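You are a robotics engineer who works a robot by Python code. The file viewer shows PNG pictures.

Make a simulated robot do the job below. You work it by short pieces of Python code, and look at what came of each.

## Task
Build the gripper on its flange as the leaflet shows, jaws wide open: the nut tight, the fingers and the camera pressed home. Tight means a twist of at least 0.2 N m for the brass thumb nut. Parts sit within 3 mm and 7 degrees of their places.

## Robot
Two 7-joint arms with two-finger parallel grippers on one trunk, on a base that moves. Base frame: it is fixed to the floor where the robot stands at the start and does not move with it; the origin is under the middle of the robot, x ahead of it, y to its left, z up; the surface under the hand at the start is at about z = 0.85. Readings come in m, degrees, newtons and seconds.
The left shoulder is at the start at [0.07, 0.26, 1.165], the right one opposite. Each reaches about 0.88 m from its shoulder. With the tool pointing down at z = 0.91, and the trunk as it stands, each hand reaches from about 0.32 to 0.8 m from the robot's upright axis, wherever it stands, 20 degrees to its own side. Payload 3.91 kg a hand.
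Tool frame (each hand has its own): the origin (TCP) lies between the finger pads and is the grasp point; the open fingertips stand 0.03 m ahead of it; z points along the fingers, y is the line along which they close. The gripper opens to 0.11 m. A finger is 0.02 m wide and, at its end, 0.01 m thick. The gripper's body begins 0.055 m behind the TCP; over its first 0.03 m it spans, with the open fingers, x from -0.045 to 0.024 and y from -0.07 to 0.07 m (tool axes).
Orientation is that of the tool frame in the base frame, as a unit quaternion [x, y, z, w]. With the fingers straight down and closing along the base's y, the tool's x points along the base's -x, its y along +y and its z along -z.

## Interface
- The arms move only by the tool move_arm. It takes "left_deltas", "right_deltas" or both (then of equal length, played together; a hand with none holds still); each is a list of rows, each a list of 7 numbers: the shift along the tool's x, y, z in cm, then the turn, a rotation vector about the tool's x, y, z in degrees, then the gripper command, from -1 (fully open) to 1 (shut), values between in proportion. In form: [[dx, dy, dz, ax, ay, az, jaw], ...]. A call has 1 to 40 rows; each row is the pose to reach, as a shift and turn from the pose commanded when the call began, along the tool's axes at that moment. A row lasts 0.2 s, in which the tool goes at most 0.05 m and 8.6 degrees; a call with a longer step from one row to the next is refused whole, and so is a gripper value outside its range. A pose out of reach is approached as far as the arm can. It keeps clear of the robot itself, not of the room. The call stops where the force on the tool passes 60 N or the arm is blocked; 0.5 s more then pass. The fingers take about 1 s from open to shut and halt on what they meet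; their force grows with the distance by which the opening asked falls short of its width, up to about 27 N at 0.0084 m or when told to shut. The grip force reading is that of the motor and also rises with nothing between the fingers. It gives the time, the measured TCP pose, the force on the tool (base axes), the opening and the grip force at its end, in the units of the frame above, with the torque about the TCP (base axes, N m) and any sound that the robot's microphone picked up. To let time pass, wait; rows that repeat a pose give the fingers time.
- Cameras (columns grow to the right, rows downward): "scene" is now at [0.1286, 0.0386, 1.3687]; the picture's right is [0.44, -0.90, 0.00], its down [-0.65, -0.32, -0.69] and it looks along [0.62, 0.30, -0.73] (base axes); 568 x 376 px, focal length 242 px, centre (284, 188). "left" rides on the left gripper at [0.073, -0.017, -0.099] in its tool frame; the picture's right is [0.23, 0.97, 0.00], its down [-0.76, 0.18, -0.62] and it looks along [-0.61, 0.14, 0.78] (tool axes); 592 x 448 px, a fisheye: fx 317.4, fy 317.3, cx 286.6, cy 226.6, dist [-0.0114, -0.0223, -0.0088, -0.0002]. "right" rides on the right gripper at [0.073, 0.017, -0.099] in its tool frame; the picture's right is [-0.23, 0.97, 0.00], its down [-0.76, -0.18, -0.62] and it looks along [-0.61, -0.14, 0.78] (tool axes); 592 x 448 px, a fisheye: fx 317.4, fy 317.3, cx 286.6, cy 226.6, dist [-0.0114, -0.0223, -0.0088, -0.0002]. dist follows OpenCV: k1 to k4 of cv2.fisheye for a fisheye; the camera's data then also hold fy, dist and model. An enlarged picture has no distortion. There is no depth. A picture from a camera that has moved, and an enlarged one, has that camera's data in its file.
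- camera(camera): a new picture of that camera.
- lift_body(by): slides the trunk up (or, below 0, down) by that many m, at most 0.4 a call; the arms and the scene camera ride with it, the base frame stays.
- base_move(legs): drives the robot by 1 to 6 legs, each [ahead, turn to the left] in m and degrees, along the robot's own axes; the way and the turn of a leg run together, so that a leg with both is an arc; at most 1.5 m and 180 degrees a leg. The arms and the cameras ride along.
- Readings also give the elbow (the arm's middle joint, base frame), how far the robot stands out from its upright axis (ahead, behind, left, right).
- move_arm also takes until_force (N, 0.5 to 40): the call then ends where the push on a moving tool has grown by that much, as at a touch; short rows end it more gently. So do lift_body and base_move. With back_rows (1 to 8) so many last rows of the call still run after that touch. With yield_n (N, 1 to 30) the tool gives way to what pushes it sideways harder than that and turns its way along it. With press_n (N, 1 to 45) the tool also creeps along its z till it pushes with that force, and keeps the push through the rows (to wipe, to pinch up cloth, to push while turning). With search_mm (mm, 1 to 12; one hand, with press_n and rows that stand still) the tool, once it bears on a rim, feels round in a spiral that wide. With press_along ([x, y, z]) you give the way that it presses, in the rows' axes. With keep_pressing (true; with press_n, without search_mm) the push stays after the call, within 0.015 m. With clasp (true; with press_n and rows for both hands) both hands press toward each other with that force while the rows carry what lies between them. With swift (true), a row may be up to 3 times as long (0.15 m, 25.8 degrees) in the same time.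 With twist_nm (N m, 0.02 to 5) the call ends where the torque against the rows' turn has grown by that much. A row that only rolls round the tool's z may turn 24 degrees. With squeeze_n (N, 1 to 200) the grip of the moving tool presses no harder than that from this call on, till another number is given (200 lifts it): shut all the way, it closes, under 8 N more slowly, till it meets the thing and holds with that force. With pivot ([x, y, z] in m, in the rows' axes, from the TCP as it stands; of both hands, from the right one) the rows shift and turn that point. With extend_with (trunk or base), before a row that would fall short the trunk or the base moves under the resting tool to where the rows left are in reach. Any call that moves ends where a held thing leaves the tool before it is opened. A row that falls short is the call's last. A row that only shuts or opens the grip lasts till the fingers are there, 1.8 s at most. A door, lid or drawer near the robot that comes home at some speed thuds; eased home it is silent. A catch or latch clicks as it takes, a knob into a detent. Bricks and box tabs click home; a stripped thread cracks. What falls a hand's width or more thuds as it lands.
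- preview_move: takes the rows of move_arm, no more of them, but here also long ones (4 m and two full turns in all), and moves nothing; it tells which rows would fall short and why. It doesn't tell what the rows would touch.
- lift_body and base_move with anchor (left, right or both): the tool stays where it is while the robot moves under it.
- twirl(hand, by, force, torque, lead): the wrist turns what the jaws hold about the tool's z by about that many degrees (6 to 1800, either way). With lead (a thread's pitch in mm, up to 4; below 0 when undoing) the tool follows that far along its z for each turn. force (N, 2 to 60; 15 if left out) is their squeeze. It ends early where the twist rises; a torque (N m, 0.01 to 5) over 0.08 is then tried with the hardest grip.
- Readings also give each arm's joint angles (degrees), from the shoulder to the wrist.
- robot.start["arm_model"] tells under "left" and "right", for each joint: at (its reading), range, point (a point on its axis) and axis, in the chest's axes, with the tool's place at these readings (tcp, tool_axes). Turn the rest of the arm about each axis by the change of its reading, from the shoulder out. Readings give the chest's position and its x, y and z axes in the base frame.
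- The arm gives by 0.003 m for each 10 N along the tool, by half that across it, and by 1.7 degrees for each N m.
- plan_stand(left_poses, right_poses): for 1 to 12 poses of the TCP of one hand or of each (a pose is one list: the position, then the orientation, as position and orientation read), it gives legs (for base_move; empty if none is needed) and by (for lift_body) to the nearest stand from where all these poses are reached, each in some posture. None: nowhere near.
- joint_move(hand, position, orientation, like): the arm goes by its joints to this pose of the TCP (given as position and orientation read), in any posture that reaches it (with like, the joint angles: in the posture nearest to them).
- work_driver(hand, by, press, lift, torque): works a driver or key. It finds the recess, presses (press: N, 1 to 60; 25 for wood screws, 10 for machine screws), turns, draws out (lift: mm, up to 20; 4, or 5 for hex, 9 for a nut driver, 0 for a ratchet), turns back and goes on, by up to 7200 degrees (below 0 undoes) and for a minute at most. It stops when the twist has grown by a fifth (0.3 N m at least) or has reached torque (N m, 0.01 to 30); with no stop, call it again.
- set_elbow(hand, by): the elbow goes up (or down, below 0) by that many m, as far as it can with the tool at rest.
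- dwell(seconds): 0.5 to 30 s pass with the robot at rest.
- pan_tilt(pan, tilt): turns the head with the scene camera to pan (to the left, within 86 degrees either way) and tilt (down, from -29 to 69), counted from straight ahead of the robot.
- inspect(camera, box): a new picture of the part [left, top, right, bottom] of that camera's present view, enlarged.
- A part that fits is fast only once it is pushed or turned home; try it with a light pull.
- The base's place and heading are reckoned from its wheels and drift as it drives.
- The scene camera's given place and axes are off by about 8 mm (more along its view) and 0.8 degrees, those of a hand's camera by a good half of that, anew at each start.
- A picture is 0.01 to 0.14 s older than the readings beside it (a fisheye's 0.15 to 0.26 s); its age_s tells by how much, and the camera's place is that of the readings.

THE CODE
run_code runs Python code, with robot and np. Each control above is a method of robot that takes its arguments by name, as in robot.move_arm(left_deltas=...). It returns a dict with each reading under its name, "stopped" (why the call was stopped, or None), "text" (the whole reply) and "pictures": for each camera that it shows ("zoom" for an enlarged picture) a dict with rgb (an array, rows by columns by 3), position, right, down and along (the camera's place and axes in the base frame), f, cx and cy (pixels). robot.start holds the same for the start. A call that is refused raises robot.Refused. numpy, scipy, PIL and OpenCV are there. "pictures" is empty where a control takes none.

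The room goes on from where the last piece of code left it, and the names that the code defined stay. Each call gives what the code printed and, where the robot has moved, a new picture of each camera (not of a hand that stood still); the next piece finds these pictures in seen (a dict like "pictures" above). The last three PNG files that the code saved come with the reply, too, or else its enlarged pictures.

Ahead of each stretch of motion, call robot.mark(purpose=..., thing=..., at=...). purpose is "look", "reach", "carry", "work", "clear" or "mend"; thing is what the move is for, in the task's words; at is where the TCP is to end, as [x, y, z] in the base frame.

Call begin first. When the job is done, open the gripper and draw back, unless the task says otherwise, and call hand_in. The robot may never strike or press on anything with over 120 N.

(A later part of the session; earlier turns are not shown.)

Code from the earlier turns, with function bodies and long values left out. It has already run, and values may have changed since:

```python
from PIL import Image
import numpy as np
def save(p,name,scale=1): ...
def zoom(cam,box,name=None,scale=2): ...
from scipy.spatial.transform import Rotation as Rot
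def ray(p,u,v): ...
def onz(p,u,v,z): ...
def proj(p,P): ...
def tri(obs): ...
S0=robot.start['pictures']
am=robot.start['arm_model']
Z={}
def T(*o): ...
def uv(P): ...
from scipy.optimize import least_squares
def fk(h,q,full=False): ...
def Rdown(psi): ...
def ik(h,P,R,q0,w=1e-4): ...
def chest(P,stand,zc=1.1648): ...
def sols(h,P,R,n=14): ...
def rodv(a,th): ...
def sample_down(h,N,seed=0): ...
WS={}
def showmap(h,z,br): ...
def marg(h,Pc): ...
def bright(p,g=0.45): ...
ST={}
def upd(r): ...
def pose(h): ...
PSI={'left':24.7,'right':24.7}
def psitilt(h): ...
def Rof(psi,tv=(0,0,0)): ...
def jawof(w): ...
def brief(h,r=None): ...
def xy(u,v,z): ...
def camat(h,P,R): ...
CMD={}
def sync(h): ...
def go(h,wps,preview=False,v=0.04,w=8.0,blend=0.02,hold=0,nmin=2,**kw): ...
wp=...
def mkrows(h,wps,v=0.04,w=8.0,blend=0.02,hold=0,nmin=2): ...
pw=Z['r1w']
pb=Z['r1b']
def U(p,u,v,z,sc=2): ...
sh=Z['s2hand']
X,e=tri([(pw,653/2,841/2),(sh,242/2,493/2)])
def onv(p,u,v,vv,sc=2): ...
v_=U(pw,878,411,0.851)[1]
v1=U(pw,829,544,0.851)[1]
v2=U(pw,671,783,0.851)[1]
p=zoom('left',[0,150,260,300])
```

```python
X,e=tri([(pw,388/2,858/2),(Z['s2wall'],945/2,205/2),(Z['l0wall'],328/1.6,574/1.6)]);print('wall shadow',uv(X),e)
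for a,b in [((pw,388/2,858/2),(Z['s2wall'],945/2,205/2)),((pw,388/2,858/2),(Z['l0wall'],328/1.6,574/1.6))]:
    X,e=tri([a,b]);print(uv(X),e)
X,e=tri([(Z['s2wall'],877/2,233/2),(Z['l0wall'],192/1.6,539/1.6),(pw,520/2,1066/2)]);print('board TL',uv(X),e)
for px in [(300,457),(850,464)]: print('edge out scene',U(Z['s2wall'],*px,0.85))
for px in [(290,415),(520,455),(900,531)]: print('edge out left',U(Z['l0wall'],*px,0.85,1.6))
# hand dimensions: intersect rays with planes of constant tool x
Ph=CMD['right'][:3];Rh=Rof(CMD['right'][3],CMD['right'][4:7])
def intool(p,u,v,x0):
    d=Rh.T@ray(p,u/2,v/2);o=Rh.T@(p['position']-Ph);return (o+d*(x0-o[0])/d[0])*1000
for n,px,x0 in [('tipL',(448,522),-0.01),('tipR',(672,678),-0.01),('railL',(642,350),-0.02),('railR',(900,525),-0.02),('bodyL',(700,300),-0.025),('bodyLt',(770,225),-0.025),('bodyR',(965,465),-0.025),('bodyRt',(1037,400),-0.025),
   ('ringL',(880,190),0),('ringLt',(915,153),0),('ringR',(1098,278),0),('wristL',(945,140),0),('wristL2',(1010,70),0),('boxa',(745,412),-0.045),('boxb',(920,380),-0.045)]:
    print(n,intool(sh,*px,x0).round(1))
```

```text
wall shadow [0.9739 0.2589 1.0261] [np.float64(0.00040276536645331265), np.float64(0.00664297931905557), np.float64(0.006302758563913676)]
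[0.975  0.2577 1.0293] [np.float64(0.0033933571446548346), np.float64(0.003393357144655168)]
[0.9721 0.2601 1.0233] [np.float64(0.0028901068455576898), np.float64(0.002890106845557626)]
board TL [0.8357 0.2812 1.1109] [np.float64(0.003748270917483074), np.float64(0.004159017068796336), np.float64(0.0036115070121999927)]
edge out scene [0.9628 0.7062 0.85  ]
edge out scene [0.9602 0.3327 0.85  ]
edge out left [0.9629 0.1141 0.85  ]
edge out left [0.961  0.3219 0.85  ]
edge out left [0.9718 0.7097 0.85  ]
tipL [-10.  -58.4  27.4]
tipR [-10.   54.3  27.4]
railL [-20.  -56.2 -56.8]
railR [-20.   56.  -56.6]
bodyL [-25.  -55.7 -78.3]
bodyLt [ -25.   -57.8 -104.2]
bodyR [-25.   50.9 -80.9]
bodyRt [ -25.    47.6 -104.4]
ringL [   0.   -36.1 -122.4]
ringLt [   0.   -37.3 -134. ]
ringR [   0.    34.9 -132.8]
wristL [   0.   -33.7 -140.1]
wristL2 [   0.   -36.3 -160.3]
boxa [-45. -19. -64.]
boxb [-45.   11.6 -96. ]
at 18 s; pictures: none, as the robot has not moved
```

```python
base_xy=np.array(ST['robot x, y, heading'][:2])
def toworld(Pc,st,zc):
    Rz=Rot.from_euler('z',st[2],degrees=True).as_matrix();return Pc@Rz.T+[st[0],st[1],zc]
def segd(a,b):  # least distance of a segment to the board's top edge (a line along v), in the u-z plane
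    t=np.linspace(0,1,30)[:,None];Q=a+(b-a)*t;return np.hypot(Q[:,0]-0.838,Q[:,2]-1.112).min()
def manifold(h,Pw,psi,st,zc):
    q,P,mar,ps,el=WS[h];Pc=chest(Pw,st,zc)
    k=np.where((np.linalg.norm(P-Pc,axis=1)<0.035))[0]
    if len(k)==0: return []
    k=k[np.argsort(el[k,2])];k=k[np.linspace(0,len(k)-1,min(9,len(k))).astype(int)]
    out=[]
    for i in k:
        q0=q[i].copy();q0[6]=(q0[6]+(ps[i]-(psi-st[2]))*(1 if h=='right' else -1)+180)%360-180
        qq,e=ik(h,Pc,Rdown(psi-st[2]),q0,w=1e-4)
        if e<1e-3: out.append(qq)
    return out
for th,zc in [(50,1.325),(60,1.325),(70,1.325),(60,1.40),(70,1.40)]:
    st=(*base_xy,24+th);print('turn',th,'trunk',zc)
    for qq in manifold('right',xy(0.906,0.093,0.883),-66,st,zc):
        pts=toworld(fk('right',qq,True)[2],st,zc);pts=np.array([uv(p) for p in pts])
        print('  ',np.round(qq).astype(int).tolist(),'j5pt',pts[4].round(3),'elbow',pts[3].round(2),'clear wristlink %.3f forearm %.3f'%(segd(pts[5],pts[4]),segd(pts[4],pts[3])))
im=Image.fromarray(bright(S0['scene'],0.55)[0:190,290:480]).resize((950,950),Image.LANCZOS);im.save('a.png')
```

```text
turn 50 trunk 1.325
   [65, 20, 92, 61, 84, -24, -29] j5pt [0.921 0.12  1.144] elbow [0.71 0.22 1.18] clear wristlink 0.075 forearm 0.045
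   [33, 64, -32, 61, -82, -21, -146] j5pt [0.922 0.07  1.145] elbow [ 0.72 -0.04  1.19] clear wristlink 0.075 forearm 0.049
   [39, 67, -46, 64, -77, -14, -142] j5pt [0.917 0.079 1.148] elbow [ 0.73 -0.05  1.21] clear wristlink 0.073 forearm 0.058
   [51, 70, -70, 67, -70, -5, -136] j5pt [0.911 0.088 1.15 ] elbow [ 0.74 -0.05  1.23] clear wristlink 0.070 forearm 0.066
   [51, 70, -69, 67, -70, -5, -136] j5pt [0.911 0.088 1.15 ] elbow [ 0.74 -0.05  1.23] clear wristlink 0.070 forearm 0.066
   [64, 71, -91, 69, -63, 1, -131] j5pt [0.905 0.094 1.151] elbow [ 0.74 -0.04  1.26] clear wristlink 0.067 forearm 0.069
   [82, 25, 123, 70, 60, 3, -47] j5pt [0.903 0.09  1.15 ] elbow [0.74 0.21 1.26] clear wristlink 0.066 forearm 0.069
   [92, 66, -140, 74, -43, 13, -117] j5pt [0.891 0.101 1.149] elbow [ 0.76 -0.01  1.31] clear wristlink 0.059 forearm 0.064
   [95, 34, 146, 76, 32, 16, -67] j5pt [0.886 0.084 1.147] elbow [0.76 0.16 1.33] clear wristlink 0.055 forearm 0.059
turn 60 trunk 1.325
   [-6, 67, 10, 67, -84, -23, -147] j5pt [0.922 0.068 1.145] elbow [ 0.72 -0.04  1.18] clear wristlink 0.075 forearm 0.046
   [2, 81, -27, 74, -64, -2, -134] j5pt [0.908 0.091 1.151] elbow [ 0.74 -0.04  1.25] clear wristlink 0.069 forearm 0.070
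   [77, 36, 119, 73, 66, -4, -51] j5pt [0.91  0.096 1.15 ] elbow [0.76 0.24 1.25] clear wristlink 0.070 forearm 0.071
   [26, 85, -60, 76, -57, 3, -129] j5pt [0.903 0.096 1.15 ] elbow [ 0.75 -0.03  1.28] clear wristlink 0.066 forearm 0.071
   [41, 85, -77, 76, -54, 4, -128] j5pt [0.901 0.097 1.15 ] elbow [ 0.75 -0.03  1.28] clear wristlink 0.066 forearm 0.071
   [57, 85, -95, 77, -52, 6, -126] j5pt [0.9   0.097 1.15 ] elbow [ 0.76 -0.02  1.29] clear wristlink 0.065 forearm 0.070
   [81, 85, -123, 78, -48, 7, -124] j5pt [0.898 0.099 1.15 ] elbow [ 0.76 -0.02  1.3 ] clear wristlink 0.063 forearm 0.069
   [-66, 103, 8, 80, -32, 13, -113] j5pt [0.889 0.1   1.148] elbow [0.77 0.02 1.33] clear wristlink 0.058 forearm 0.063
   [-66, 113, -12, 82, -11, 17, -100] j5pt [0.884 0.097 1.147] elbow [0.78 0.07 1.36] clear wristlink 0.054 forearm 0.058
turn 70 trunk 1.325
   [-40, 63, 42, 69, -81, -19, -150] j5pt [0.919 0.071 1.146] elbow [ 0.71 -0.03  1.19] clear wristlink 0.074 forearm 0.050
   [-55, 70, 36, 74, -67, -5, -141] j5pt [0.91  0.088 1.15 ] elbow [ 0.73 -0.03  1.24] clear wristlink 0.070 forearm 0.067
   [106, 103, -141, 77, -55, 4, -133] j5pt [0.902 0.096 1.15 ] elbow [ 0.74 -0.01  1.28] clear wristlink 0.066 forearm 0.071
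   [89, 100, -133, 79, -46, 8, -128] j5pt [0.898 0.099 1.15 ] elbow [ 0.75 -0.    1.3 ] clear wristlink 0.063 forearm 0.069
   [88, 100, -133, 79, -46, 8, -128] j5pt [0.898 0.099 1.15 ] elbow [ 0.75 -0.    1.31] clear wristlink 0.063 forearm 0.069
   [94, 59, 136, 80, 42, 10, -73] j5pt [0.893 0.089 1.149] elbow [0.79 0.22 1.32] clear wristlink 0.061 forearm 0.067
   [-22, 100, -52, 83, -16, 16, -108] j5pt [0.886 0.1   1.148] elbow [0.78 0.07 1.35] clear wristlink 0.055 forearm 0.060
   [145, 78, 134, 83, -9, 17, -104] j5pt [0.885 0.098 1.147] elbow [0.78 0.09 1.36] clear wristlink 0.055 forearm 0.058
   [-53, 107, -40, 83, 4, 17, -96] j5pt [0.884 0.095 1.147] elbow [0.79 0.12 1.36] clear wristlink 0.054 forearm 0.058
turn 60 trunk 1.4
   [28, 28, 57, 50, 80, -80, 9] j5pt [0.894 0.168 1.087] elbow [0.66 0.17 1.12] clear wristlink 0.061 forearm 0.016
   [42, 29, 82, 49, 82, -52, -11] j5pt [0.917 0.153 1.121] elbow [0.69 0.2  1.17] clear wristlink 0.075 forearm 0.024
   [53, 31, 104, 53, 75, -28, -25] j5pt [0.921 0.126 1.141] elbow [0.72 0.22 1.21] clear wristlink 0.075 forearm 0.054
   [1, 62, -2, 55, -72, -22, -158] j5pt [0.917 0.066 1.145] elbow [ 0.71 -0.02  1.22] clear wristlink 0.073 forearm 0.058
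   [12, 72, -40, 61, -58, -3, -142] j5pt [0.908 0.09  1.15 ] elbow [ 0.74 -0.01  1.27] clear wristlink 0.069 forearm 0.073
   [9, 71, -33, 60, -60, -5, -144] j5pt [0.91  0.087 1.15 ] elbow [ 0.73 -0.01  1.27] clear wristlink 0.070 forearm 0.072
   [35, 77, -79, 65, -46, 6, -130] j5pt [0.899 0.099 1.15 ] elbow [0.75 0.   1.31] clear wristlink 0.064 forearm 0.071
   [50, 77, -102, 67, -39, 10, -125] j5pt [0.895 0.1   1.149] elbow [0.76 0.01 1.32] clear wristlink 0.062 forearm 0.068
   [77, 73, -145, 69, -23, 15, -111] j5pt [0.887 0.1   1.148] elbow [0.77 0.05 1.35] clear wristlink 0.056 forearm 0.061
turn 70 trunk 1.4
   [30, 36, 90, 50, 84, -60, -12] j5pt [0.921 0.159 1.112] elbow [0.7  0.22 1.15] clear wristlink 0.077 forearm 0.015
   [-20, 52, 43, 53, -79, -38, -172] j5pt [0.913 0.046 1.134] elbow [0.69 0.01 1.19] clear wristlink 0.072 forearm 0.039
   [-33, 67, 13, 61, -61, -7, -150] j5pt [0.91  0.085 1.15 ] elbow [ 0.73 -0.    1.26] clear wristlink 0.070 forearm 0.071
   [-32, 65, 16, 60, -64, -10, -152] j5pt [0.912 0.082 1.15 ] elbow [ 0.72 -0.    1.25] clear wristlink 0.071 forearm 0.069
   [27, 86, -96, 70, -22, 15, -115] j5pt [0.888 0.101 1.148] elbow [0.77 0.06 1.35] clear wristlink 0.057 forearm 0.062
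at 18 s; pictures: a.png
```

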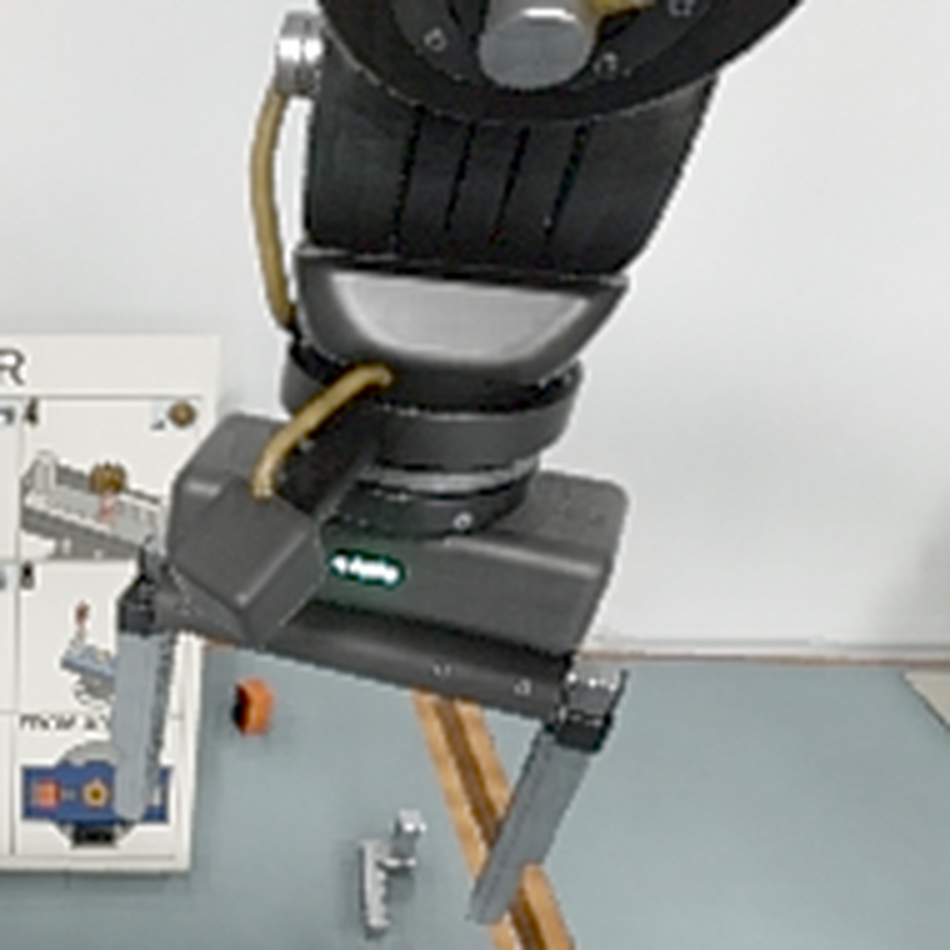

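```python
for th,zc in [(42,1.325),(46,1.325),(46,1.36)]:
    st=(*base_xy,24.6+th);print('turn',th,'trunk',zc)
    for qq in manifold('right',xy(0.906,0.093,0.883),-66,st,zc):
        if qq[4]>0: continue
        pts=toworld(fk('right',qq,True)[2],st,zc);pts=np.array([uv(p) for p in pts])
        print('  ',np.round(qq).astype(int).tolist(),'j5pt',pts[4].round(3),'elbow',pts[3].round(2),'clear wristlink %.3f forearm %.3f'%(segd(pts[5],pts[4]),segd(pts[4],pts[3])))
b=uv([*base_xy,0]);print(b)
az=np.radians(-52)
Pn=xy(b[0]+0.725*np.cos(az),b[1]+0.725*np.sin(az),1.20)
wp=[dict(p=Pn,psi=-112,tilt=(0,0,0),jaw=jawof(0.056))]
Y=go('right',wp,preview=True)
```

```text
turn 42 trunk 1.325
   [38, 23, 55, 52, -83, -109, 160] j5pt [0.881 0.024 1.048] elbow [0.65 0.07 1.07] clear wristlink 0.076 forearm 0.060
   [49, 54, -47, 53, -82, -23, -149] j5pt [0.921 0.067 1.145] elbow [ 0.72 -0.04  1.19] clear wristlink 0.075 forearm 0.048
   [57, 57, -67, 57, -76, -12, -143] j5pt [0.915 0.081 1.149] elbow [ 0.72 -0.04  1.21] clear wristlink 0.072 forearm 0.059
   [58, 57, -70, 57, -75, -10, -142] j5pt [0.914 0.082 1.149] elbow [ 0.73 -0.04  1.21] clear wristlink 0.072 forearm 0.060
   [73, 58, -101, 62, -63, 3, -132] j5pt [0.902 0.096 1.15 ] elbow [ 0.74 -0.03  1.25] clear wristlink 0.066 forearm 0.067
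   [85, 56, -127, 66, -51, 12, -122] j5pt [0.892 0.102 1.149] elbow [ 0.74 -0.02  1.29] clear wristlink 0.060 forearm 0.064
   [92, 52, -146, 69, -38, 18, -112] j5pt [0.884 0.102 1.147] elbow [0.75 0.   1.31] clear wristlink 0.054 forearm 0.057
turn 46 trunk 1.325
   [36, 23, 65, 57, -84, -114, 155] j5pt [0.876 0.029 1.041] elbow [0.65 0.1  1.06] clear wristlink 0.076 forearm 0.067
   [44, 61, -47, 59, -80, -18, -145] j5pt [0.92  0.074 1.147] elbow [ 0.72 -0.04  1.19] clear wristlink 0.074 forearm 0.053
   [58, 65, -76, 64, -70, -5, -137] j5pt [0.911 0.088 1.15 ] elbow [ 0.73 -0.04  1.23] clear wristlink 0.070 forearm 0.065
   [66, 65, -91, 66, -65, 0, -133] j5pt [0.906 0.093 1.151] elbow [ 0.74 -0.04  1.25] clear wristlink 0.068 forearm 0.068
   [80, 64, -116, 69, -55, 8, -125] j5pt [0.897 0.099 1.15 ] elbow [ 0.75 -0.03  1.28] clear wristlink 0.063 forearm 0.067
   [81, 64, -119, 69, -54, 9, -124] j5pt [0.896 0.1   1.15 ] elbow [ 0.75 -0.03  1.28] clear wristlink 0.063 forearm 0.067
   [84, 63, -124, 70, -51, 10, -122] j5pt [0.895 0.1   1.149] elbow [ 0.75 -0.02  1.29] clear wristlink 0.062 forearm 0.066
turn 46 trunk 1.36
   [33, 51, -14, 48, -84, -40, -161] j5pt [0.922 0.046 1.133] elbow [ 0.7  -0.02  1.17] clear wristlink 0.076 forearm 0.035
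   [56, 62, -80, 59, -65, -3, -138] j5pt [0.909 0.09  1.15 ] elbow [ 0.73 -0.03  1.25] clear wristlink 0.069 forearm 0.068
   [85, 58, -139, 67, -38, 16, -115] j5pt [0.887 0.102 1.148] elbow [0.76 0.01 1.32] clear wristlink 0.056 forearm 0.061
[0.1452 0.1907 0.    ]
11 rows; right hand would fall short: row 11 (row 11: joint 3, 5 at its end (1 is at the shoulder); short by 0.007 m and 2.0 degrees; another posture of the arm reaches the last pose; with extend_with the robot looks for a place from which the rows are in reach)
at 18 s; pictures: scene
```

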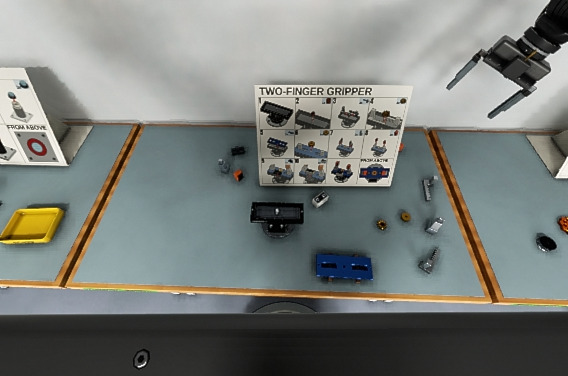

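```python
def family(h,Pw,psi,st,zc,j3s):
    Pc=chest(Pw,st,zc);R=Rdown(psi-st[2]);rg=np.array(am[h]['range']);out=[]
    q0=np.array([80,60,-110,60,-60,10,-130.])
    for j3 in j3s:
        def f(x):
            q=np.r_[x[:2],j3,x[2:]];p,r=fk(h,q);return np.r_[p-Pc,0.2*Rot.from_matrix(r@R.T).as_rotvec()]
        idx=[0,1,3,4,5,6];lo=rg[idx,0].copy();hi=rg[idx,1].copy();lo[-1]=-400;hi[-1]=400
        s_=least_squares(f,np.clip(q0[idx],lo+1,hi-1),bounds=(lo,hi),max_nfev=40)
        if np.linalg.norm(s_.fun)<1e-3:
            q=np.r_[s_.x[:2],j3,s_.x[2:]];out.append(q);q0=q
    return out
for th,zc in [(46,1.40),(52,1.37),(52,1.40),(58,1.40)]:
    st=(*base_xy,24.6+th);print('turn',th,'trunk',zc)
    for z in (1.16,1.03,0.883):
        L=family('right',xy(0.906,0.093,z),-66,st,zc,[-145,-130,-115,-100,-85,-70,-55])
        txt=[]
        for qq in L:
            pts=toworld(fk('right',qq,True)[2],st,zc);pts=np.array([uv(p) for p in pts])
            txt.append('j3 %d j5 %d j6 %d u5 %.3f cl %.3f'%(qq[2],qq[4],qq[5],pts[4][0],min(segd(pts[5],pts[4]),segd(pts[4],pts[3]))))
        print('  z',z,' | '.join(txt))
```

```text
turn 46 trunk 1.4
  z 1.16 j3 -145 j5 -71 j6 16 u5 0.887 cl 0.248 | j3 -130 j5 -79 j6 11 u5 0.893 cl 0.248
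  z 1.03 j3 -145 j5 -51 j6 14 u5 0.889 cl 0.128 | j3 -130 j5 -59 j6 10 u5 0.894 cl 0.128 | j3 -115 j5 -65 j6 6 u5 0.899 cl 0.128 | j3 -100 j5 -71 j6 1 u5 0.904 cl 0.128 | j3 -85 j5 -76 j6 -2 u5 0.908 cl 0.128 | j3 -70 j5 -81 j6 -7 u5 0.913 cl 0.128
  z 0.883 j3 -145 j5 -27 j6 19 u5 0.882 cl 0.053 | j3 -130 j5 -37 j6 15 u5 0.888 cl 0.057 | j3 -115 j5 -45 j6 11 u5 0.894 cl 0.061 | j3 -100 j5 -52 j6 6 u5 0.900 cl 0.065 | j3 -85 j5 -58 j6 0 u5 0.905 cl 0.068 | j3 -70 j5 -64 j6 -5 u5 0.910 cl 0.069 | j3 -55 j5 -68 j6 -13 u5 0.914 cl 0.065
turn 52 trunk 1.37
  z 1.16 
  z 1.03 j3 -145 j5 -63 j6 9 u5 0.896 cl 0.128 | j3 -130 j5 -68 j6 6 u5 0.899 cl 0.128 | j3 -115 j5 -71 j6 3 u5 0.902 cl 0.128 | j3 -100 j5 -75 j6 1 u5 0.904 cl 0.128 | j3 -85 j5 -78 j6 0 u5 0.907 cl 0.128 | j3 -70 j5 -81 j6 -2 u5 0.909 cl 0.128
  z 0.883 j3 -145 j5 -31 j6 14 u5 0.888 cl 0.057 | j3 -130 j5 -39 j6 11 u5 0.892 cl 0.060 | j3 -115 j5 -46 j6 8 u5 0.896 cl 0.063 | j3 -100 j5 -51 j6 5 u5 0.900 cl 0.065 | j3 -85 j5 -56 j6 1 u5 0.904 cl 0.067 | j3 -70 j5 -61 j6 -2 u5 0.908 cl 0.069 | j3 -55 j5 -66 j6 -7 u5 0.912 cl 0.068
turn 52 trunk 1.4
  z 1.16 j3 -145 j5 -82 j6 9 u5 0.896 cl 0.248
  z 1.03 j3 -145 j5 -56 j6 9 u5 0.895 cl 0.128 | j3 -130 j5 -62 j6 6 u5 0.898 cl 0.128 | j3 -115 j5 -66 j6 4 u5 0.901 cl 0.128 | j3 -100 j5 -69 j6 1 u5 0.904 cl 0.128 | j3 -85 j5 -73 j6 0 u5 0.906 cl 0.128 | j3 -70 j5 -76 j6 -3 u5 0.909 cl 0.128 | j3 -55 j5 -80 j6 -6 u5 0.912 cl 0.128
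  z 0.883 j3 -145 j5 -26 j6 16 u5 0.885 cl 0.055 | j3 -130 j5 -34 j6 13 u5 0.889 cl 0.058 | j3 -115 j5 -41 j6 10 u5 0.894 cl 0.061 | j3 -100 j5 -48 j6 7 u5 0.898 cl 0.064 | j3 -85 j5 -53 j6 3 u5 0.903 cl 0.066 | j3 -70 j5 -58 j6 -1 u5 0.907 cl 0.069 | j3 -55 j5 -63 j6 -7 u5 0.912 cl 0.070
turn 58 trunk 1.4
  z 1.16 
  z 1.03 j3 -145 j5 -65 j6 3 u5 0.902 cl 0.128 | j3 -130 j5 -66 j6 3 u5 0.902 cl 0.128 | j3 -115 j5 -66 j6 3 u5 0.903 cl 0.128 | j3 -100 j5 -67 j6 2 u5 0.903 cl 0.128 | j3 -85 j5 -67 j6 2 u5 0.903 cl 0.128 | j3 -70 j5 -67 j6 2 u5 0.904 cl 0.128 | j3 -55 j5 -68 j6 1 u5 0.904 cl 0.128
  z 0.883 j3 -145 j5 -23 j6 15 u5 0.887 cl 0.056 | j3 -130 j5 -30 j6 13 u5 0.890 cl 0.058 | j3 -115 j5 -36 j6 11 u5 0.893 cl 0.061 | j3 -100 j5 -41 j6 8 u5 0.896 cl 0.063 | j3 -85 j5 -46 j6 6 u5 0.899 cl 0.064 | j3 -70 j5 -50 j6 3 u5 0.903 cl 0.066 | j3 -55 j5 -55 j6 0 u5 0.906 cl 0.068
at 18 s; pictures: none, as the robot has not moved
```

```python
robot.mark(purpose='reach',thing='bush behind the leaflet',at=xy(0.906,0.093,1.17).round(3).tolist())
r=upd(robot.lift_body(by=0.085));CMD['right'][2]+=0.085;CMD['left'][2]+=0.085
brief('right',r);print(ST['chest position'],ST['trunk travel left (down, up)'])
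az=np.radians(-51)
Pn=xy(b[0]+0.73*np.cos(az),b[1]+0.73*np.sin(az),1.175)
wp=[dict(p=Pn,psi=-111,tilt=(0,0,0),jaw=jawof(0.056))]
Y=go('right',wp,preview=True)
```

```text
right p [0.8129 0.0651 1.2253] psi -189.87 tilt [16.58  7.46] F [0.3, -0.2, -0.5] T [0.01, -0.01, -0.01] w 0.1102 gf 0.0 q [110, 36, -134, 46, -73, 52, -45] t 19.6
[0.053, 0.2334, 1.4104] [-0.92, 0.02]
12 rows; every row is in reach
at 20 s; pictures: scene, right, left
```

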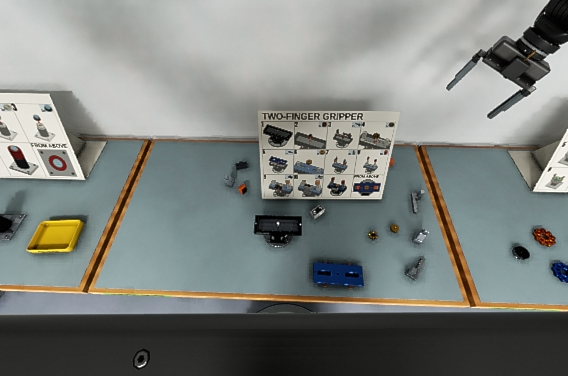

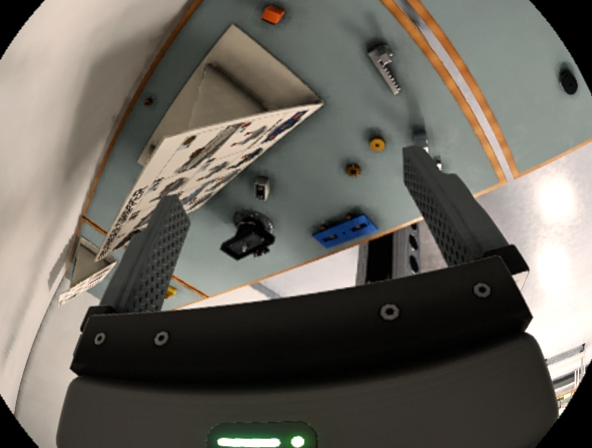

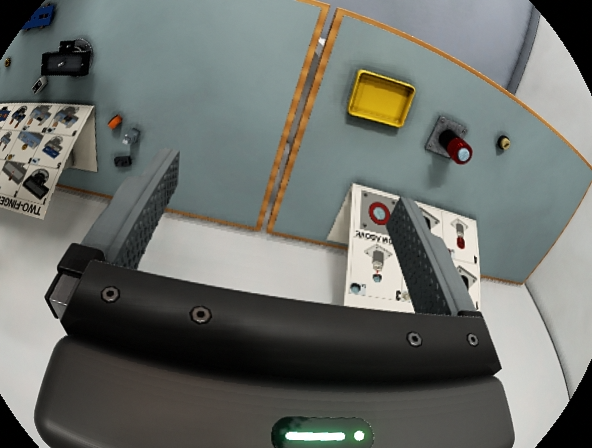

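```python
Z['r2w']=zoom('right',[30,0,330,300])
robot.mark(purpose='reach',thing='bush behind the leaflet',at=xy(0.906,0.093,1.17).round(3).tolist())
r=go('right',wp)
b0=np.array(ST['robot x, y, heading'])
r=upd(robot.base_move(legs=[[0,45]]))
PSI['right']+=45;PSI['left']+=45
for h in ('left','right'): sync(h)
print(ST['robot x, y, heading'],r['stopped']);brief('right',r);print(uv(pose('right')[0]))
r=upd(robot.pan_tilt(pan=-50,tilt=38))
```

```text
cmd [   0.7055   -0.0981    1.175  -111.        0.        0.        0.    ] read-cmd mm [ 0.1 -2.6  2.7]
right p [ 0.7056 -0.1007  1.1777] psi -111.03 tilt [ 0.06 -0.09] F [0.2, -0.2, 0.6] T [-0.01, -0.01, -0.02] w 0.0559 gf 0.0 q [127, 66, -140, 92, -74, 14, -113] t 22.5
   > right joints allow a turn about the tool's z of: [280.0, -60.0]
[0.052, 0.2296, 68.4] None
right p [0.7558 0.4434 1.177 ] psi -67.16 tilt [0. 0.] F [-0.3, -0.2, -0.3] T [-0.01, 0.01, 0.0] w 0.0559 gf 0.1 q [127, 66, -140, 91, -74, 14, -113] t 25.2
[0.8708 0.0977 1.177 ]
at 27 s; pictures: scene, right, left, 071_zoom.png
```

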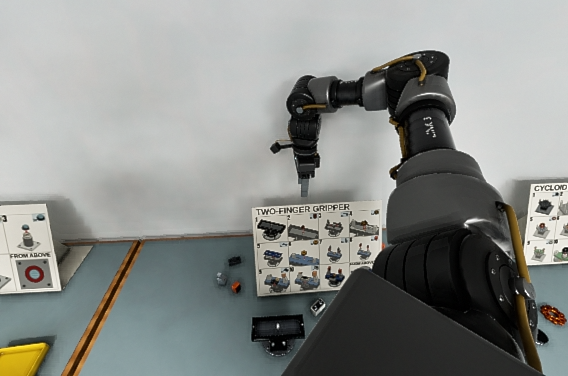

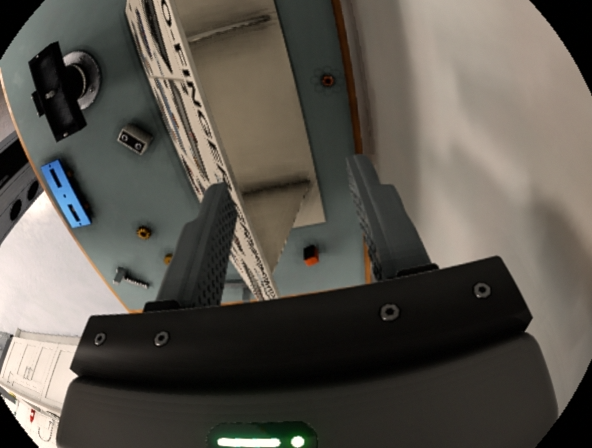

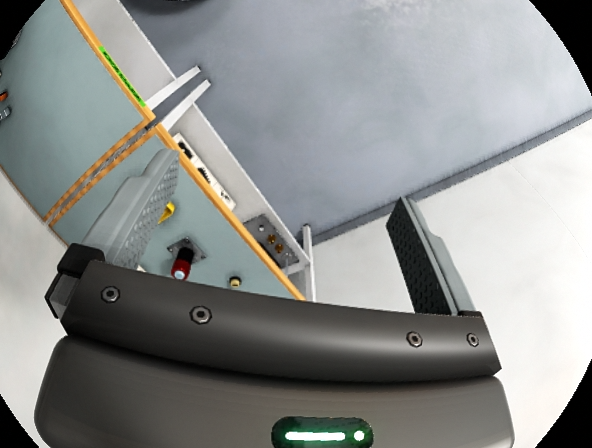

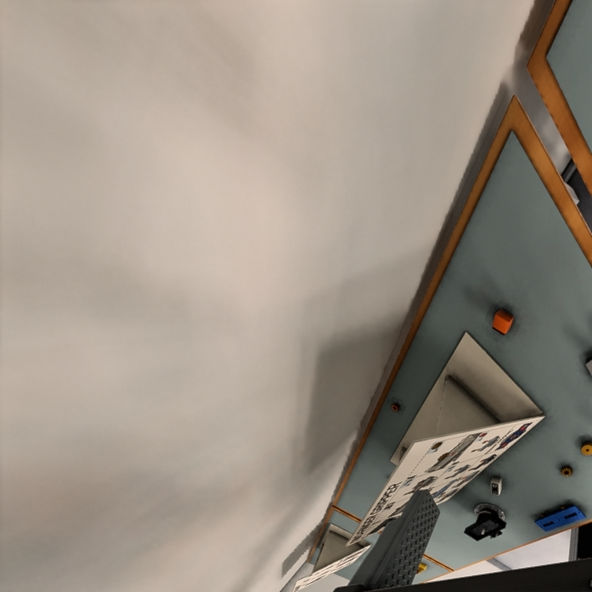

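```python
Z['r3w']=zoom('right',[150,0,480,310]);save(bright(Z['r3w'],0.85),'a.png',2)
Z['s3arm']=zoom('scene',[250,60,420,215]);save(bright(Z['s3arm'],0.6),'b.png',2.2)
Z['r3b']=zoom('right',[285,35,385,135]);save(bright(Z['r3b'],0.7),'c.png',1.6)
```

```text
at 27 s; pictures: a.png, b.png, c.png
```

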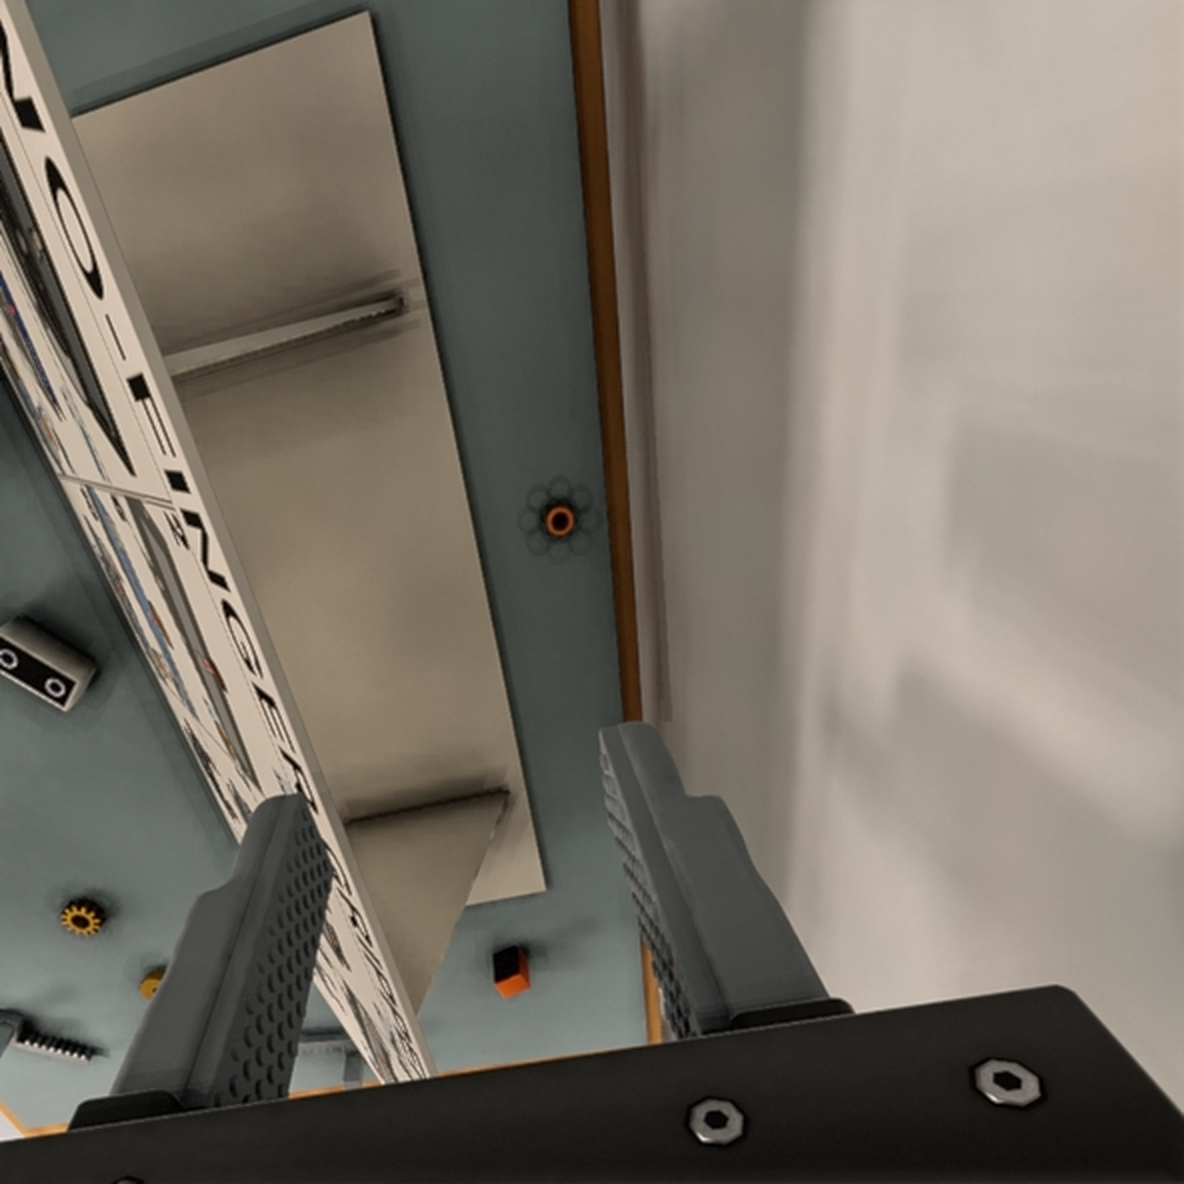

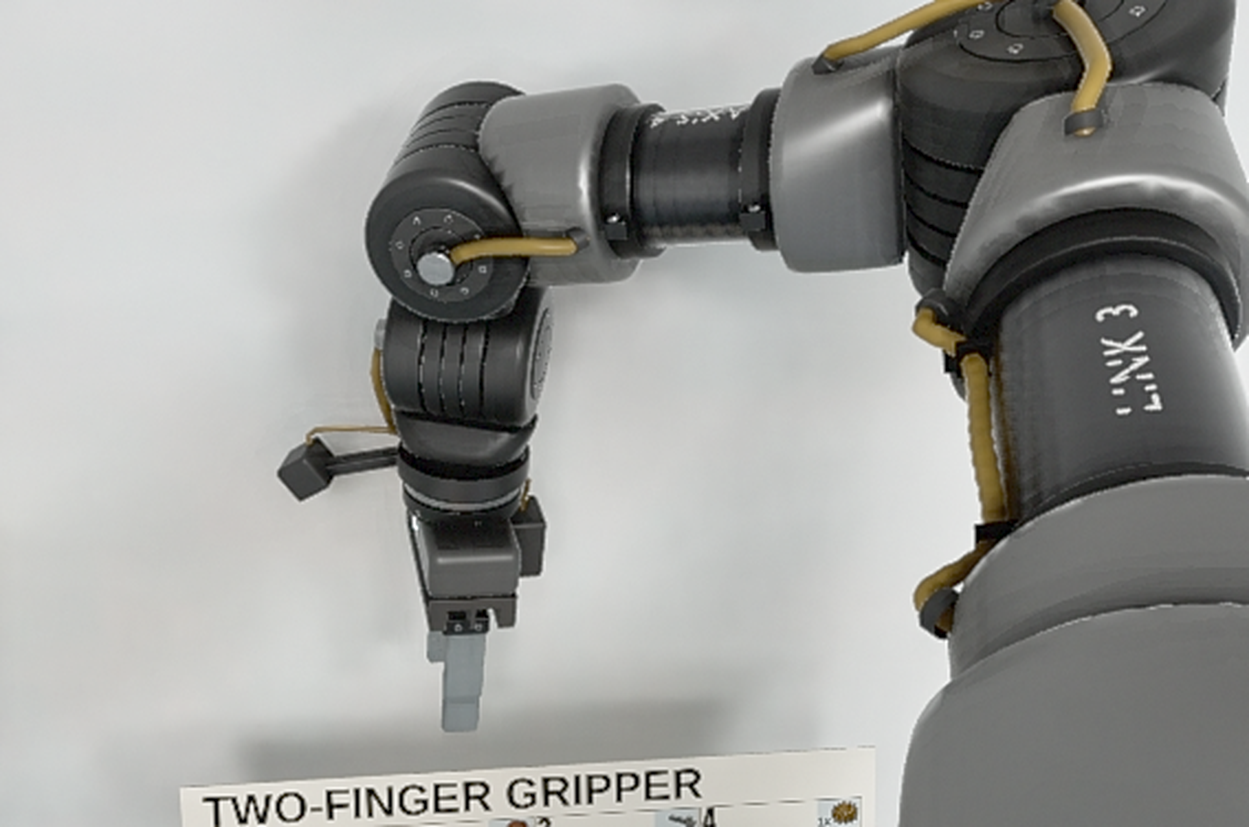

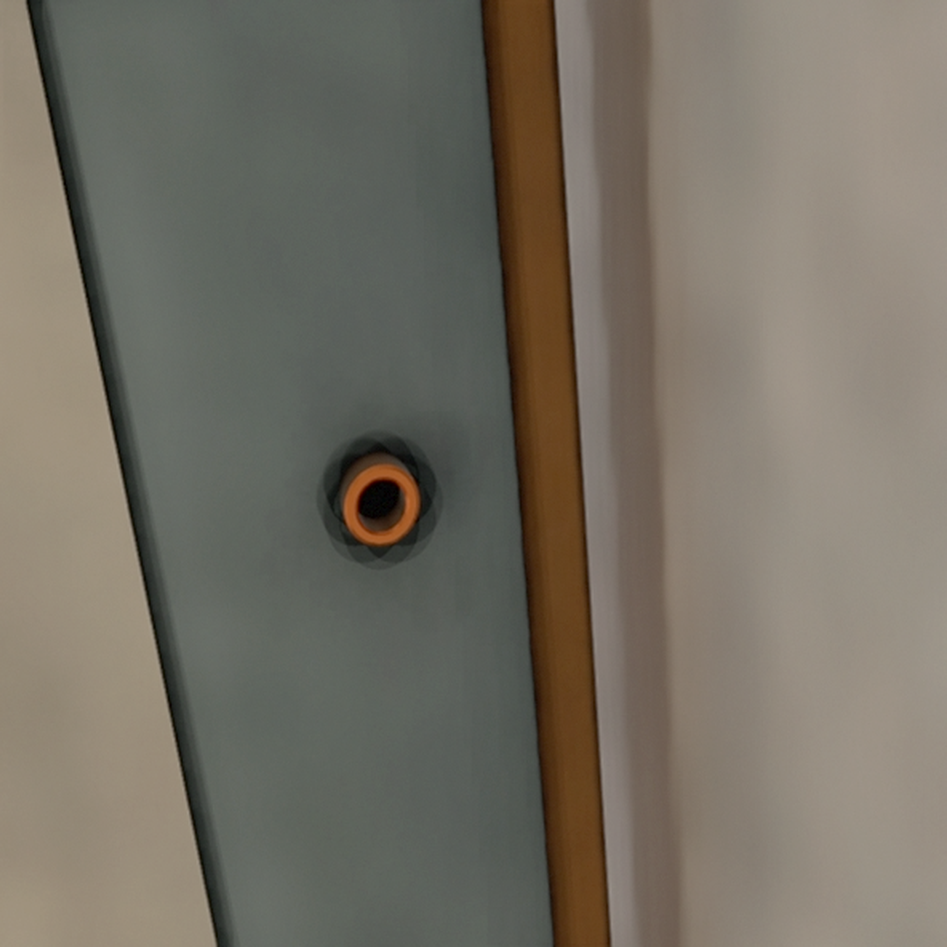

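```python
Z['rf56']=zoom('right',[175,130,425,330]);save(bright(Z['rf56'],0.6),'a.png',2.4)
Z['rscr']=zoom('right',[60,200,540,400]);save(bright(Z['rscr'],0.5),'b.png',2.0)
```

```text
at 27 s; pictures: a.png, b.png
```

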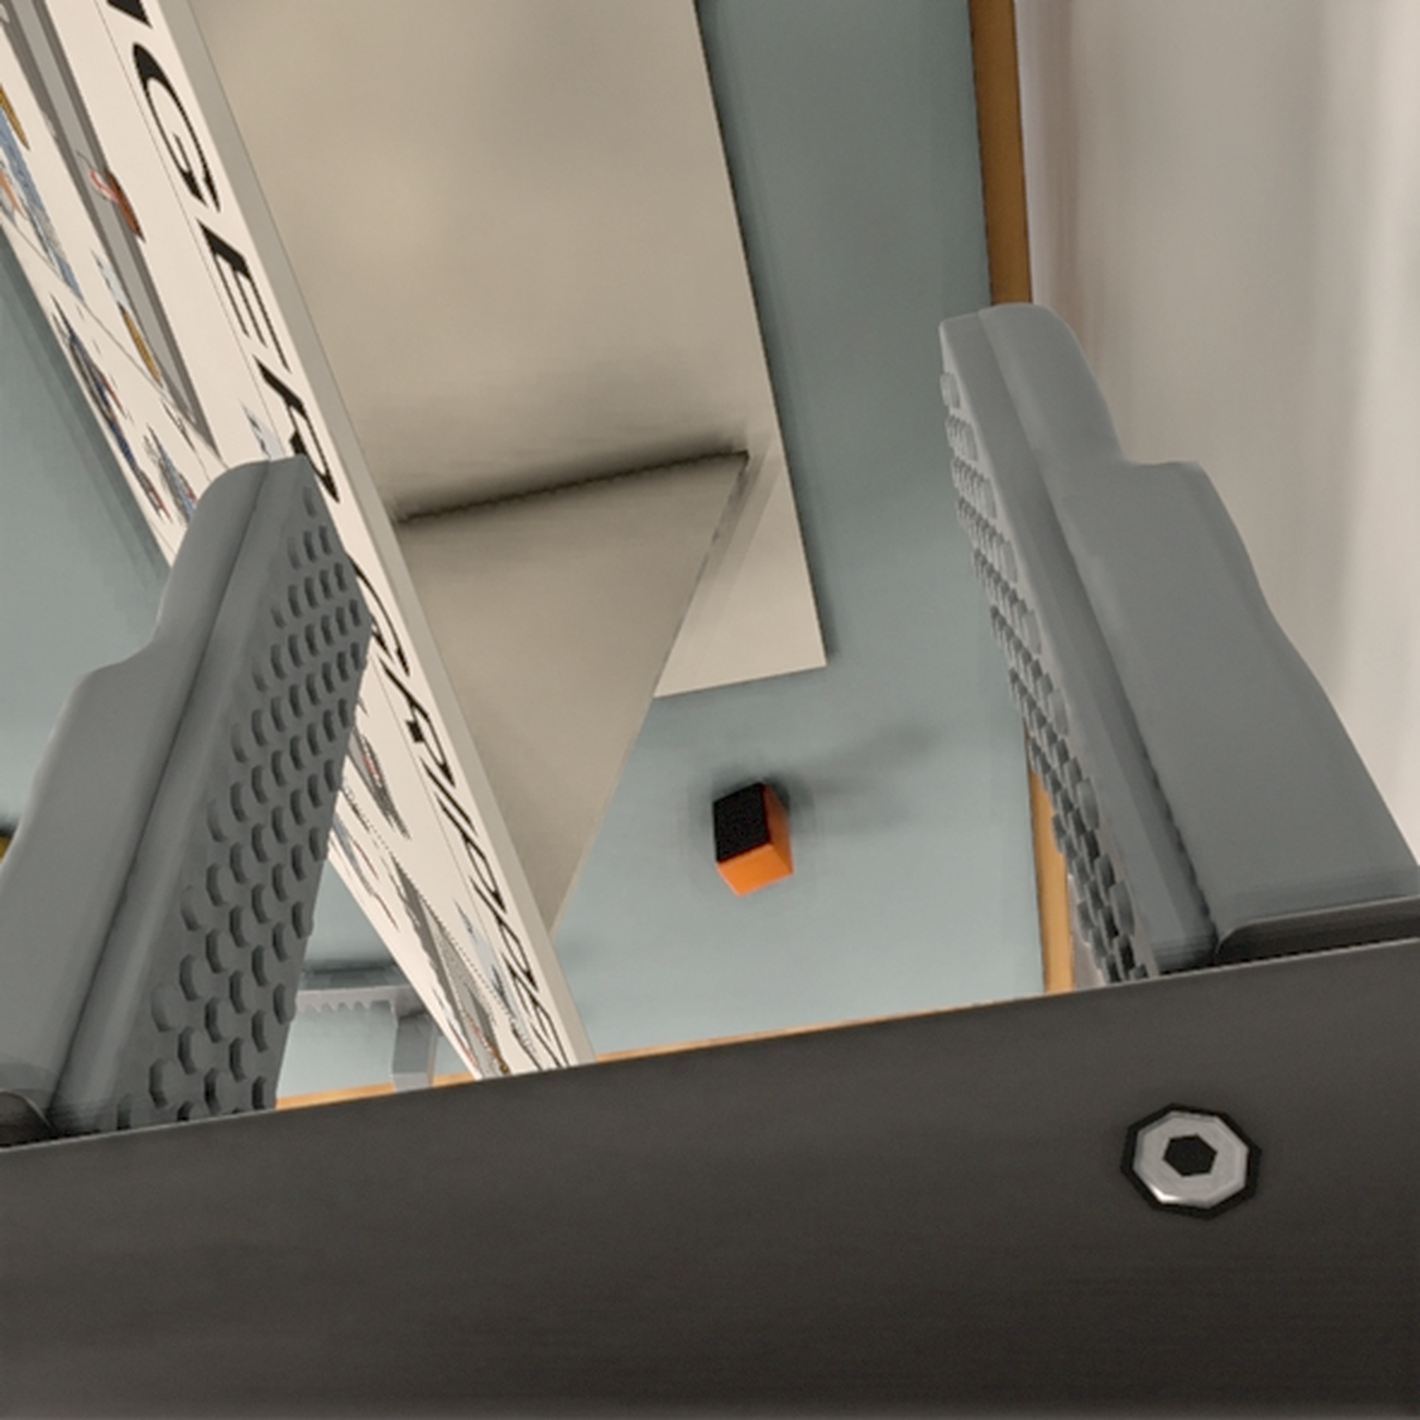

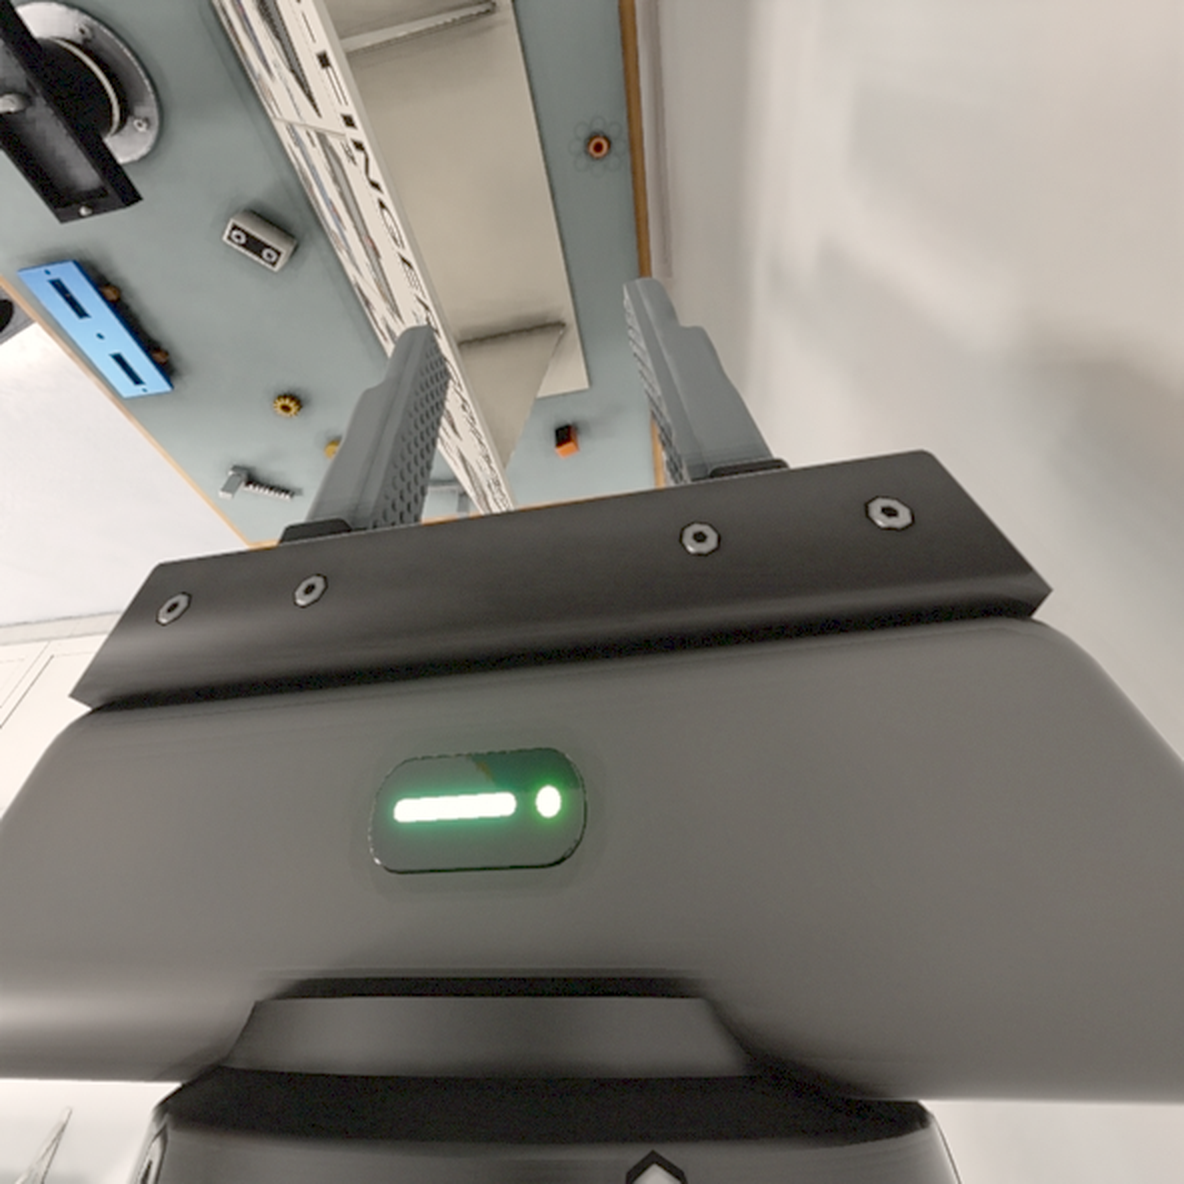

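```python
NOM={}
for h,sg in (('right',1),('left',-1)):
    rt=np.array([-0.2268*sg,0.9739,0]);al=np.array([-0.6072,-0.1414*sg,0.7819]);rt/=np.linalg.norm(rt);al-=rt*(al@rt);al/=np.linalg.norm(al)
    NOM[h]=(np.array([0.073,0.017*sg,-0.099]),np.array([rt,np.cross(al,rt),al]).T)
def camray(p,u,v):   # ray in the camera's own axes
    q=dict(p);q['right'],q['down'],q['along']=np.eye(3);return ray(q,u,v)
def mount(h,d): return NOM[h][0]+d[:3],Rot.from_rotvec(d[3:6]).as_matrix()@NOM[h][1]
Z['rbox']=zoom('right',[250,180,450,310])
def cr(k,u,v,sc): return camray(Z[k],u/sc,v/sc)
# (name, ray of the -y one, ray of the +y one, half opening or None)
SYM={'right':[('scr_in',cr('rscr',310,590,2),cr('rscr',700,538,2),None),('scr_out',cr('rscr',173,608,2),cr('rscr',889,514,2),None),('rail',cr('rscr',69,696,2),cr('rscr',1053,591,2),None),
 ('tip',cr('rf56',306,456,2.4),cr('rf56',940,322,2.4),0.028),('notch',cr('rf56',270,461,2.4),cr('rf56',980,310,2.4),0.028),
 ('tip',cr('r1w',826,810,2),cr('rbox',859,33,2),0.055)]}
INIT=dict(scr_in=(0.022,0.022,-0.062),scr_out=(0.022,0.042,-0.062),rail=(0.022,0.056,-0.075),tip=(0.01,0,0.03),notch=(0.01,0.003,0.03))
def symres(h,d,pts):
    pc,Rc=mount(h,d);out=[]
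    for n,r1,r2,hw in SYM[h]:
        X=pts[n]+[0,hw or 0,0]
        for rr,sg in ((r1,-1),(r2,1)):
            if rr is None: continue
            e=Rc.T@(X*[1,sg,1]-pc);e/=np.linalg.norm(e);out+=list((e-rr)/0.001)
    out+=list((pts['tip']-[0.01,0,0.03])/[0.0007,0.0007,0.0007]);out+=[(pts['notch'][0]-0.01)/0.001]
    return out
names=list(INIT)
def f(x):
    pts={n:x[6+3*i:9+3*i] for i,n in enumerate(names)}
    return np.r_[symres('right',x[:6],pts),x[:3]/0.003,x[3:6]/0.006]
s_=least_squares(f,np.r_[np.zeros(6),np.ravel(list(INIT.values()))],x_scale=0.001)
DEL={'right':s_.x[:6].copy(),'left':np.zeros(6)}
print('delta mm',s_.x[:3]*1000,'deg',np.degrees(s_.x[3:6]),'cost',s_.cost);print('sd',np.sqrt(np.diag(np.linalg.inv(s_.jac.T@s_.jac)))[:6]*[1e3,1e3,1e3,57,57,57])
for i,n in enumerate(names): print(n,s_.x[6+3*i:9+3*i]*1000)
def toolpose(p,h):
    M=np.array([p['right'],p['down'],p['along']]).T;M=Rot.from_matrix(M).as_matrix();R=M@NOM[h][1].T;return p['position']-R@NOM[h][0],R
def fix(p,h,d=None,tp=None):
    P,R=tp if tp is not None else toolpose(p,h);pc,Rc=mount(h,DEL[h] if d is None else d)
    q=dict(p);q['position']=P+R@pc;q['right'],q['down'],q['along']=(R@Rc).T;return q
p3=fix(Z['r3w'],'right');p3b=fix(Z['r3b'],'right');p1=fix(Z['r1w'],'right')
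print('tool',uv(toolpose(Z['r3w'],'right')[0]),uv(pose('right')[0]),'cam',uv(p3['position']))
for n,px,z in [('baseBL',(368,11),0.852),('baseBR',(546,891),0.852),('eout',(600,0),.85),('eout',(640,715),.85),('eout',(662,1030),.85),('top',(30,10),1.112),('top',(175,380),1.112),('top',(345,820),1.112),('top',(435,1072),1.112)]: print(n,U(p3,*px,z))
print('bush',U(p3b,381,505,0.861,1.6),np.linalg.norm(U(p3b,343,505,0.861,1.6)-U(p3b,420,505,0.861,1.6)))
print('from view 1: baseBR',U(p1,878,411,0.852),'baseBL',U(p1,671,783,0.852),'bush',U(fix(Z['r1b'],'right'),482,556,0.861,1.6))
print(tri([(p1,878/2,411/2),(p3,546/2,891/2)]),tri([(fix(Z['r1b'],'right'),482/1.6,556/1.6),(p3b,381/1.6,505/1.6)]))
# wall: top edge of the board's shadow, two views
def line_uz(p,u,v): return uv(p['position'])[[0,2]],uv(ray(p,u/2,v/2))[[0,2]]
for a,b_ in [((p1,383,600),(p3,793,400)),((p1,385,750),(p3,800,150))]:
    o1,d1=line_uz(*a);o2,d2=line_uz(*b_);t=np.linalg.solve(np.array([d1,-d2]).T,o2-o1);print('wall',o1+t[0]*d1)
o1,d1=line_uz(p1,649,837);o2,d2=line_uz(p3,435,1072);t=np.linalg.solve(np.array([d1,-d2]).T,o2-o1);print('board top',o1+t[0]*d1)
```

```text
delta mm [ 3.9175  0.6419 -0.2644] deg [0.2738 0.1119 0.3575] cost 8.619737262950883
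sd [0.9895 0.3782 1.0226 0.0889 0.3289 0.1213]
scr_in [ 22.7543  25.885  -63.1466]
scr_out [ 23.4575  46.5046 -63.6911]
rail [ 22.8913  55.6146 -73.9082]
tip [ 9.7072  0.7992 30.0144]
notch [10.1622  4.288  30.1659]
tool [0.871  0.0989 1.175 ] [0.8706 0.0993 1.1761] cam [0.8903 0.1755 1.2742]
baseBL [0.8797 0.2622 0.852 ]
baseBR [ 0.8695 -0.1573  0.852 ]
eout [0.9626 0.2434 0.85  ]
eout [ 0.9473 -0.0422  0.85  ]
eout [ 0.9356 -0.3253  0.85  ]
top [0.8402 0.221  1.112 ]
top [0.8395 0.1766 1.112 ]
top [0.8376 0.0826 1.112 ]
top [ 0.8331 -0.018   1.112 ]
bush [0.9181 0.077  0.861 ] 0.013263715800152941
from view 1: baseBR [ 0.8779 -0.1438  0.852 ] baseBL [0.8808 0.2764 0.852 ] bush [0.9229 0.0915 0.861 ]
(array([0.8586, 0.2184, 0.8625]), [np.float64(0.0031814457839671145), np.float64(0.0031814457839669944)]) (array([0.8072, 0.446 , 0.8708]), [np.float64(0.001368377471856542), np.float64(0.001368377471856588)])
wall [0.9738 1.0257]
wall [0.9719 1.0335]
board top [0.8371 1.1232]
at 27 s; pictures: 081_zoom.png
```

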